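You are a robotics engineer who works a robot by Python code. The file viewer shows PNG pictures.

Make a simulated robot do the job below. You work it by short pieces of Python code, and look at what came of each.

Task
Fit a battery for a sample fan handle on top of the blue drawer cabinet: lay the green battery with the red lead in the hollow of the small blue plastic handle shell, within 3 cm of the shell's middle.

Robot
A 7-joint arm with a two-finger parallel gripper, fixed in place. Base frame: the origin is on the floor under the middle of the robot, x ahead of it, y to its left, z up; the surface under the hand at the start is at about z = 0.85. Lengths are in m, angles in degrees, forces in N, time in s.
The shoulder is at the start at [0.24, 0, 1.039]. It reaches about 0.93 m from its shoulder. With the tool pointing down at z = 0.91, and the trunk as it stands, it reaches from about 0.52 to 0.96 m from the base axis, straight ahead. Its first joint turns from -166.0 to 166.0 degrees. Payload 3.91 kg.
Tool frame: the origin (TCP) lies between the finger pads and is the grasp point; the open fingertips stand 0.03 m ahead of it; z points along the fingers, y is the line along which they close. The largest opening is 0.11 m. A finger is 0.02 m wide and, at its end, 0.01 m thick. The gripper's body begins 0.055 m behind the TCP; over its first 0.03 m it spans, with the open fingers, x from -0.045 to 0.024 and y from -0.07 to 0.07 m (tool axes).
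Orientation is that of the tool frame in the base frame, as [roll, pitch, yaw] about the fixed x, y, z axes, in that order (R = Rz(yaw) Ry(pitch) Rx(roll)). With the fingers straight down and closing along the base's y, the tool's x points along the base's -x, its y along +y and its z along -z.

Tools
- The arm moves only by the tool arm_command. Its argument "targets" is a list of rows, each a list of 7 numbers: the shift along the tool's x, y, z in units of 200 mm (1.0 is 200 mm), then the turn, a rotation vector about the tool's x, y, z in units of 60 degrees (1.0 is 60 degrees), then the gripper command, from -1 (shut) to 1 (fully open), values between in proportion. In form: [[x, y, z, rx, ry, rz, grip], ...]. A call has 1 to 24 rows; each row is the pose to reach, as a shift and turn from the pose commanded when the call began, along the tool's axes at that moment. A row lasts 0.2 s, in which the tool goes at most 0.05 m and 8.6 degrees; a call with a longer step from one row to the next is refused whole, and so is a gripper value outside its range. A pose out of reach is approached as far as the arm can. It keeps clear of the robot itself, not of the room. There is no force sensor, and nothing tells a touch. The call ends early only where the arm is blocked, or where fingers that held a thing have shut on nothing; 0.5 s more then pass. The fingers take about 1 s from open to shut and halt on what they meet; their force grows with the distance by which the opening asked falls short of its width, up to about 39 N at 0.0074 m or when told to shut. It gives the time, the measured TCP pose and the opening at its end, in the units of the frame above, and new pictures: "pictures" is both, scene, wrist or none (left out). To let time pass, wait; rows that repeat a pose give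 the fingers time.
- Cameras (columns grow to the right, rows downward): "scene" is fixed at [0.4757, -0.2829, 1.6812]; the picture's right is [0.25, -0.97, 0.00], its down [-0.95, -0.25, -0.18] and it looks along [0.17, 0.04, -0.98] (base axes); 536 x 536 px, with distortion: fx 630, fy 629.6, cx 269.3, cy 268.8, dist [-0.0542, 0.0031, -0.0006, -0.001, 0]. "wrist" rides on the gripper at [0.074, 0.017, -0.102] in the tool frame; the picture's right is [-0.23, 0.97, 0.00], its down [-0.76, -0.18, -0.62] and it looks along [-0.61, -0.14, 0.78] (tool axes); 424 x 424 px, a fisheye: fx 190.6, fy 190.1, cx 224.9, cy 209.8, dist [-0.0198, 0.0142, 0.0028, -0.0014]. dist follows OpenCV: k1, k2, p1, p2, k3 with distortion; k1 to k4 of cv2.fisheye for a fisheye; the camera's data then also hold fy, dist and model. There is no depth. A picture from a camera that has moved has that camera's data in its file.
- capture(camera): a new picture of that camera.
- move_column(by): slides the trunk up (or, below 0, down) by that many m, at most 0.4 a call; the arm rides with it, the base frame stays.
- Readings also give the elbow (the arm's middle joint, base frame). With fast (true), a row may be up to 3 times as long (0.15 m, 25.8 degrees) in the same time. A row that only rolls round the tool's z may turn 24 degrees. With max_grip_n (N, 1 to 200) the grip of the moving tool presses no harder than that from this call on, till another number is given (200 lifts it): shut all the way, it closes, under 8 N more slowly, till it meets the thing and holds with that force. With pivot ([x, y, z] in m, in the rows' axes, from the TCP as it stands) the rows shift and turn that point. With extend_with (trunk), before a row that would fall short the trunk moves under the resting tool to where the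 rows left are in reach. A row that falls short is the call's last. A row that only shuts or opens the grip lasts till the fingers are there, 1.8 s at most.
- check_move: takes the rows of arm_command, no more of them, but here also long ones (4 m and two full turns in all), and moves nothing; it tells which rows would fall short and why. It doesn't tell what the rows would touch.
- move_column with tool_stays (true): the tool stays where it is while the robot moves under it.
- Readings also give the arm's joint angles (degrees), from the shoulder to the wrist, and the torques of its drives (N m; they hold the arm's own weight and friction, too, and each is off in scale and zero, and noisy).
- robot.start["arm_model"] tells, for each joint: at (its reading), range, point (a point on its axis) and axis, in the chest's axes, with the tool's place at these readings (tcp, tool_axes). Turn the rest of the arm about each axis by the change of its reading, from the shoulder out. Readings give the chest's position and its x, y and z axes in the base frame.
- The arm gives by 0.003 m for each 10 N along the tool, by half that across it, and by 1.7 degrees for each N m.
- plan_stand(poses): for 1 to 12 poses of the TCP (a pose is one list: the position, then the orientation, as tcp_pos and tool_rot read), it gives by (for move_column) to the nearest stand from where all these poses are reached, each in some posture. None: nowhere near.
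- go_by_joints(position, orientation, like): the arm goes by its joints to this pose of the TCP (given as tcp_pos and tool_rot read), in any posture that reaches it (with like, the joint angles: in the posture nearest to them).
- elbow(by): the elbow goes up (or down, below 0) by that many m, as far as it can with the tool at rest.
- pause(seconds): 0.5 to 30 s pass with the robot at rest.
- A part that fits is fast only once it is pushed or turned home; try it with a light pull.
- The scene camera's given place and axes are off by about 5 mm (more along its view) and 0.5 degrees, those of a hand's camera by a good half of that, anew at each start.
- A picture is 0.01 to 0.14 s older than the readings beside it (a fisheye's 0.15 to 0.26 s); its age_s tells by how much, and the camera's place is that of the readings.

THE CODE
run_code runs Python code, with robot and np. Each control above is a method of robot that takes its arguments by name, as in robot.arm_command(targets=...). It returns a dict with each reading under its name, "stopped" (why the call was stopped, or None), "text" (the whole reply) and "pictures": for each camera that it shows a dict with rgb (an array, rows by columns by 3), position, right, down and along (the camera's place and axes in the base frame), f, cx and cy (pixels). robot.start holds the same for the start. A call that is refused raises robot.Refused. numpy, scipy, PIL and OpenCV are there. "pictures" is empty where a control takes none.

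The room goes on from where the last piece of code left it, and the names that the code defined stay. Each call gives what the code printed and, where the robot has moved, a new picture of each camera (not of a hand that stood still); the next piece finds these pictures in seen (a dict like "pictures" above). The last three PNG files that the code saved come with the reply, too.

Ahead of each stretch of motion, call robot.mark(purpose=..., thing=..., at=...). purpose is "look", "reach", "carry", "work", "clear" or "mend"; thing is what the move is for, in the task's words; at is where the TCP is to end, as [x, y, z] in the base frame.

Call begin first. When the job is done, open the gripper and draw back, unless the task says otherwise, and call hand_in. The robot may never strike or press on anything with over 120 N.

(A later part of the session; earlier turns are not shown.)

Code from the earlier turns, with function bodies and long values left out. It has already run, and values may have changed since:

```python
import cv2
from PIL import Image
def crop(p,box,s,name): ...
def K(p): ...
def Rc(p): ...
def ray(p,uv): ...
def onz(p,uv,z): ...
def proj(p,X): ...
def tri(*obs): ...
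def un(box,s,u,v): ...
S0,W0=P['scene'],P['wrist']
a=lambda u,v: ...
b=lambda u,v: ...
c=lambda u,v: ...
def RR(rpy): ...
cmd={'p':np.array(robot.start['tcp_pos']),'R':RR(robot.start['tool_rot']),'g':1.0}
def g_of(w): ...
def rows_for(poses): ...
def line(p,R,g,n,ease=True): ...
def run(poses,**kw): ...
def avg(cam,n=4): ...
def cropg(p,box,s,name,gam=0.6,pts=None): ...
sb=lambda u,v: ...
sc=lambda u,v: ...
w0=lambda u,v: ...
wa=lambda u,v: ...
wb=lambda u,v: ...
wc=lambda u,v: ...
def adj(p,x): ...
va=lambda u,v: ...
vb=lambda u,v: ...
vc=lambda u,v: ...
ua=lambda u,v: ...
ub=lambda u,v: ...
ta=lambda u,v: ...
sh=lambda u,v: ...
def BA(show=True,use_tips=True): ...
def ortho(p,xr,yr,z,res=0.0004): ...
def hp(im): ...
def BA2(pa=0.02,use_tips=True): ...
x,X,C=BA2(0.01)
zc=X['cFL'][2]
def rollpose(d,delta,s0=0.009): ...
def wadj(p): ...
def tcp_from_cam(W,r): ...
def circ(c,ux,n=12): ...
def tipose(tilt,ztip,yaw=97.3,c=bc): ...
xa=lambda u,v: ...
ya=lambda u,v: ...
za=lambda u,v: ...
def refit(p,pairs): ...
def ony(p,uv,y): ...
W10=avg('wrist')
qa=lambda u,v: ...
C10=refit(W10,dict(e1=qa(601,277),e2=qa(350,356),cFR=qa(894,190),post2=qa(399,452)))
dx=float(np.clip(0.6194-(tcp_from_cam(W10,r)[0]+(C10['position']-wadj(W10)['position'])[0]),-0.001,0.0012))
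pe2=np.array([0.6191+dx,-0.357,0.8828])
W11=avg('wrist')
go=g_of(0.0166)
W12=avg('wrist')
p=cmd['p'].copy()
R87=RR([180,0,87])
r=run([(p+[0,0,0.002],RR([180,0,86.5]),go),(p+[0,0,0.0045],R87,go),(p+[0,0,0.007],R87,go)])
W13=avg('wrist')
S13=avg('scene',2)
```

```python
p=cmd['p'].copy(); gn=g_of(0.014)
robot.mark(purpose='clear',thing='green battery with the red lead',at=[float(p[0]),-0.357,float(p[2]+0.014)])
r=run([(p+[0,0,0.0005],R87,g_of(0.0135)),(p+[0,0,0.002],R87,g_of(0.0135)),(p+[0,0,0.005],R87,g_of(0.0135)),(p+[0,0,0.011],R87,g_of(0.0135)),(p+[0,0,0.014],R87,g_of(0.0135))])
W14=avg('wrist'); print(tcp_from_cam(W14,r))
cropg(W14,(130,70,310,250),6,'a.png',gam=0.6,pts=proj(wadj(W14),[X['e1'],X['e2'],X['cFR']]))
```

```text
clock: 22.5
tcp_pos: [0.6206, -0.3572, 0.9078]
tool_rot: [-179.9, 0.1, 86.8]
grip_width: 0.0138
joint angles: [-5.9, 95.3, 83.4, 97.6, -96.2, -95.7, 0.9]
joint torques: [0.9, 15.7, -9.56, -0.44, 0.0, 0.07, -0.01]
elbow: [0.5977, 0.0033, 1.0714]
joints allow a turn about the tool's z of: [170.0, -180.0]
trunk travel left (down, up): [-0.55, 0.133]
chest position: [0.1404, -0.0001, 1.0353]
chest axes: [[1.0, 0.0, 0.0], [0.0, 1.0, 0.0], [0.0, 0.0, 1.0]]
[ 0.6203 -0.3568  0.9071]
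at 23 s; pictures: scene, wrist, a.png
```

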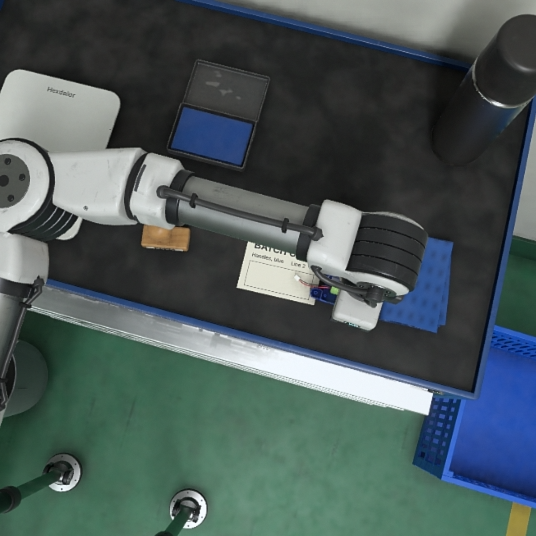

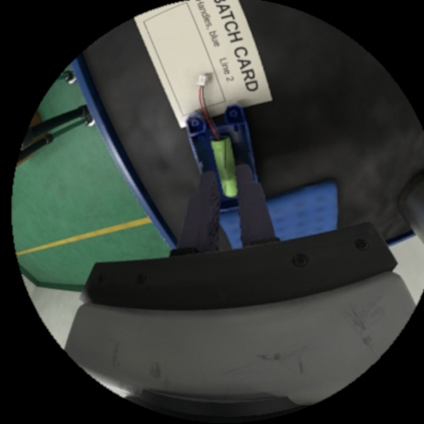

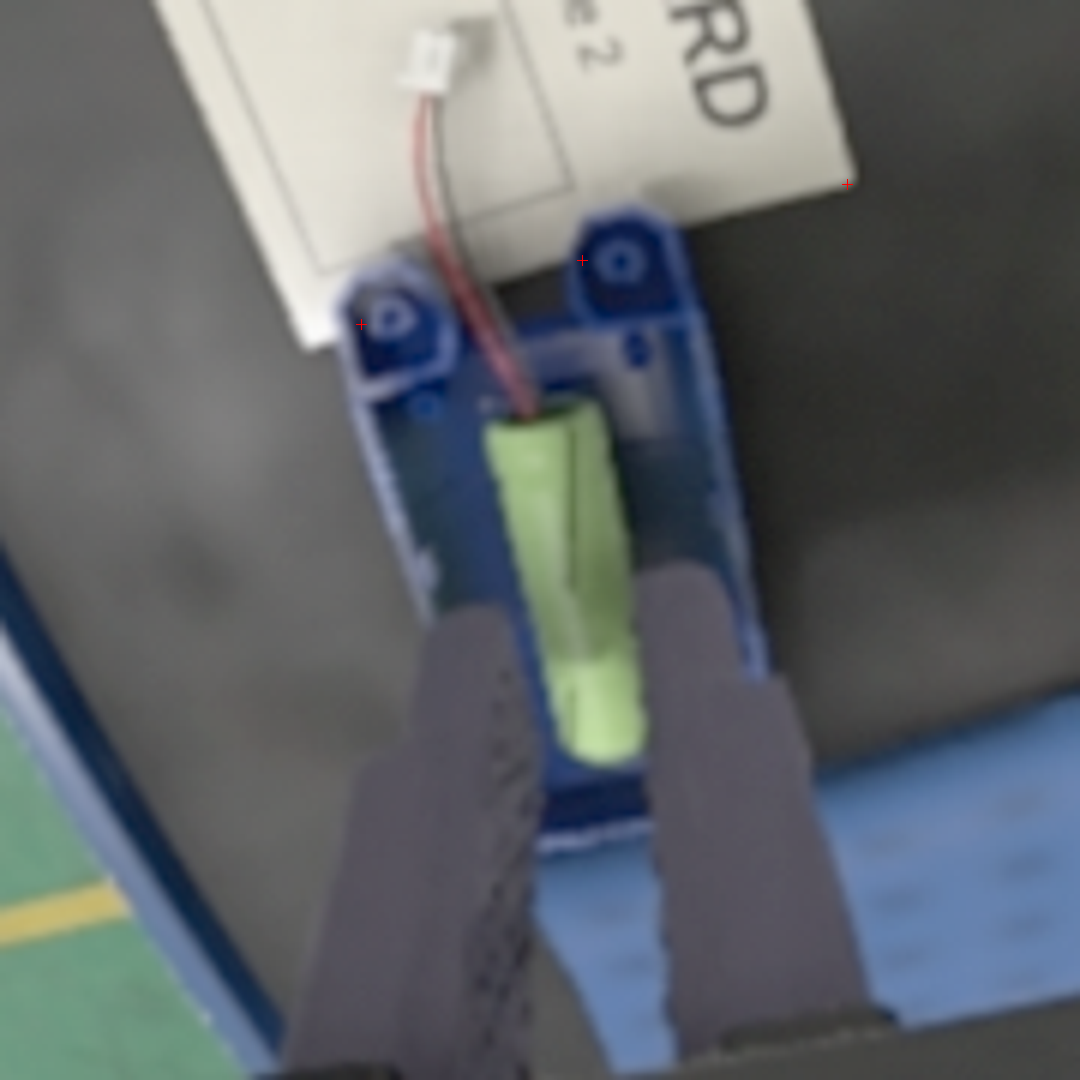

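```python
p0=cmd['p'].copy(); p3=np.array([0.68,-0.27,1.03]); p1=p0+[0,0,0.08]
robot.mark(purpose='clear',thing='green battery with the red lead',at=list(map(float,p3)))
poses=[]; n=7
for i in range(1,n+1):
    t=i/n; s=0.4*t+0.6*(3*t*t-2*t**3)
    poses.append(((1-s)**2*p0+2*s*(1-s)*p1+s*s*p3,R87,cmd['g']+(1-cmd['g'])*min(1,t*1.3)))
r=run(poses)
S15=avg('scene')
cropg(S15,(280,235,400,325),9,'c.png',gam=0.8)
im=S15['rgb'].astype(int); m=(im[...,1]>150)&(im[...,1]-im[...,2]>50)&(im[...,1]-im[...,0]>20); m[:260]=0;m[325:]=0;m[:,:305]=0;m[:,395:]=0
vv,uu=np.nonzero(m); bcen=onz(C['S'],(uu.mean(),vv.mean()),zc+0.009); print('battery',bcen,len(uu))
mb=((im[...,2]-im[...,1]>35)|m); mb[:262]=0;mb[322:]=0;mb[:,:305]=0
for v in range(262,322): mb[v,int(386-(v-283)*0.2):]=0
vv,uu=np.nonzero(mb); pts=np.array([onz(C['S'],(a_,b_),zc+0.012)[:2] for a_,b_ in zip(uu,vv)],np.float32)
rect=cv2.minAreaRect(pts*1000); print('shell',rect,'offset mm',np.linalg.norm(np.array(rect[0])-bcen[:2]*1000))
Image.fromarray(np.hstack([S0['rgb'],S15['rgb']])).save('a.png')
```

```text
clock: 24.4
tcp_pos: [0.6818, -0.2721, 1.0309]
tool_rot: [-179.7, -0.1, 86.6]
grip_width: 0.1099
joint angles: [-16.2, 106.2, 76.1, 90.9, -107.1, -103.2, 14.6]
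joint torques: [1.16, 15.45, -9.0, -1.51, 0.08, -0.01, 0.02]
elbow: [0.5783, 0.0646, 1.1443]
joints allow a turn about the tool's z of: [160.0, -190.0]
trunk travel left (down, up): [-0.55, 0.133]
chest position: [0.1405, -0.0001, 1.0355]
chest axes: [[1.0, 0.0, -0.0001], [0.0, 1.0, 0.0], [0.0001, 0.0, 1.0]]
battery [ 0.6189 -0.3566  0.8558] 325
shell ((620.4506225585938, -352.766845703125), (91.59137725830078, 44.95193099975586), 86.68597412109375) offset mm 4.143658693545559
at 24 s; pictures: scene, wrist, c.png, a.png
```

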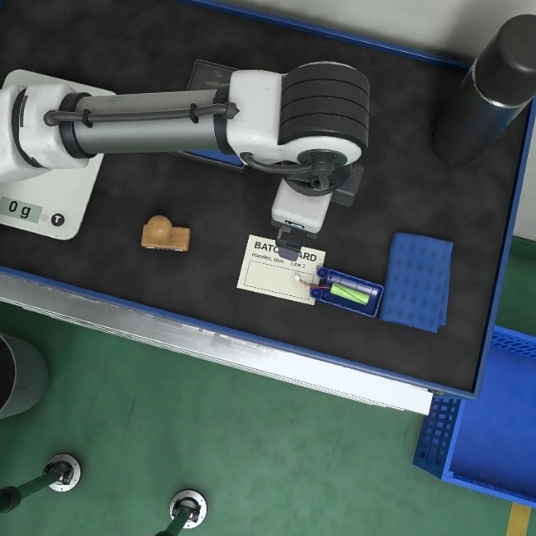

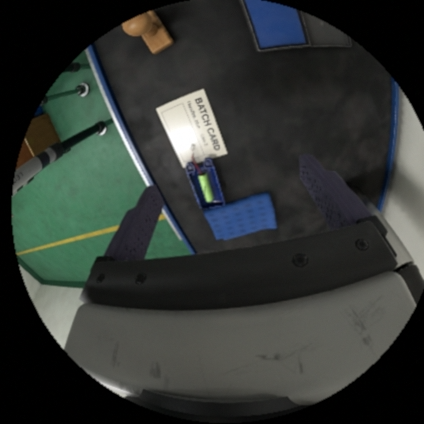

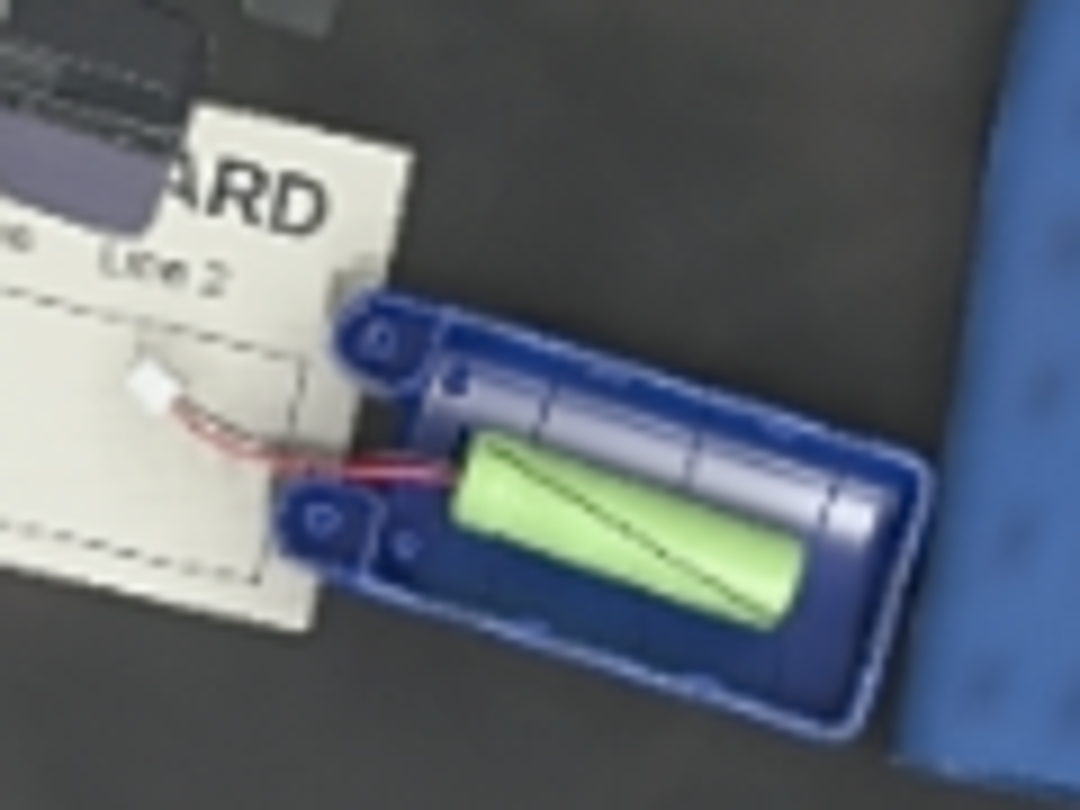

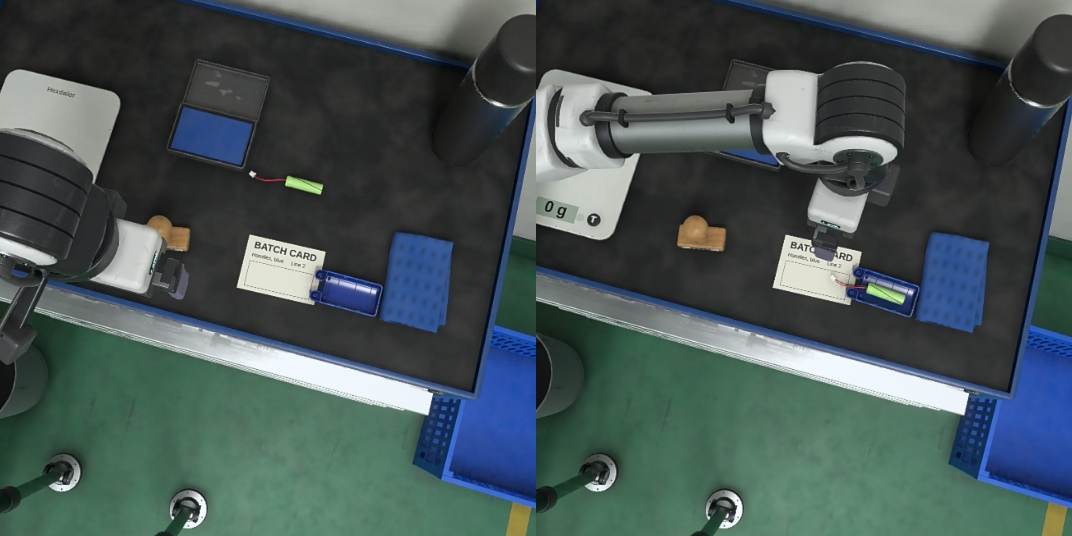

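Request:
hand_in()

```text
Handed in.
```

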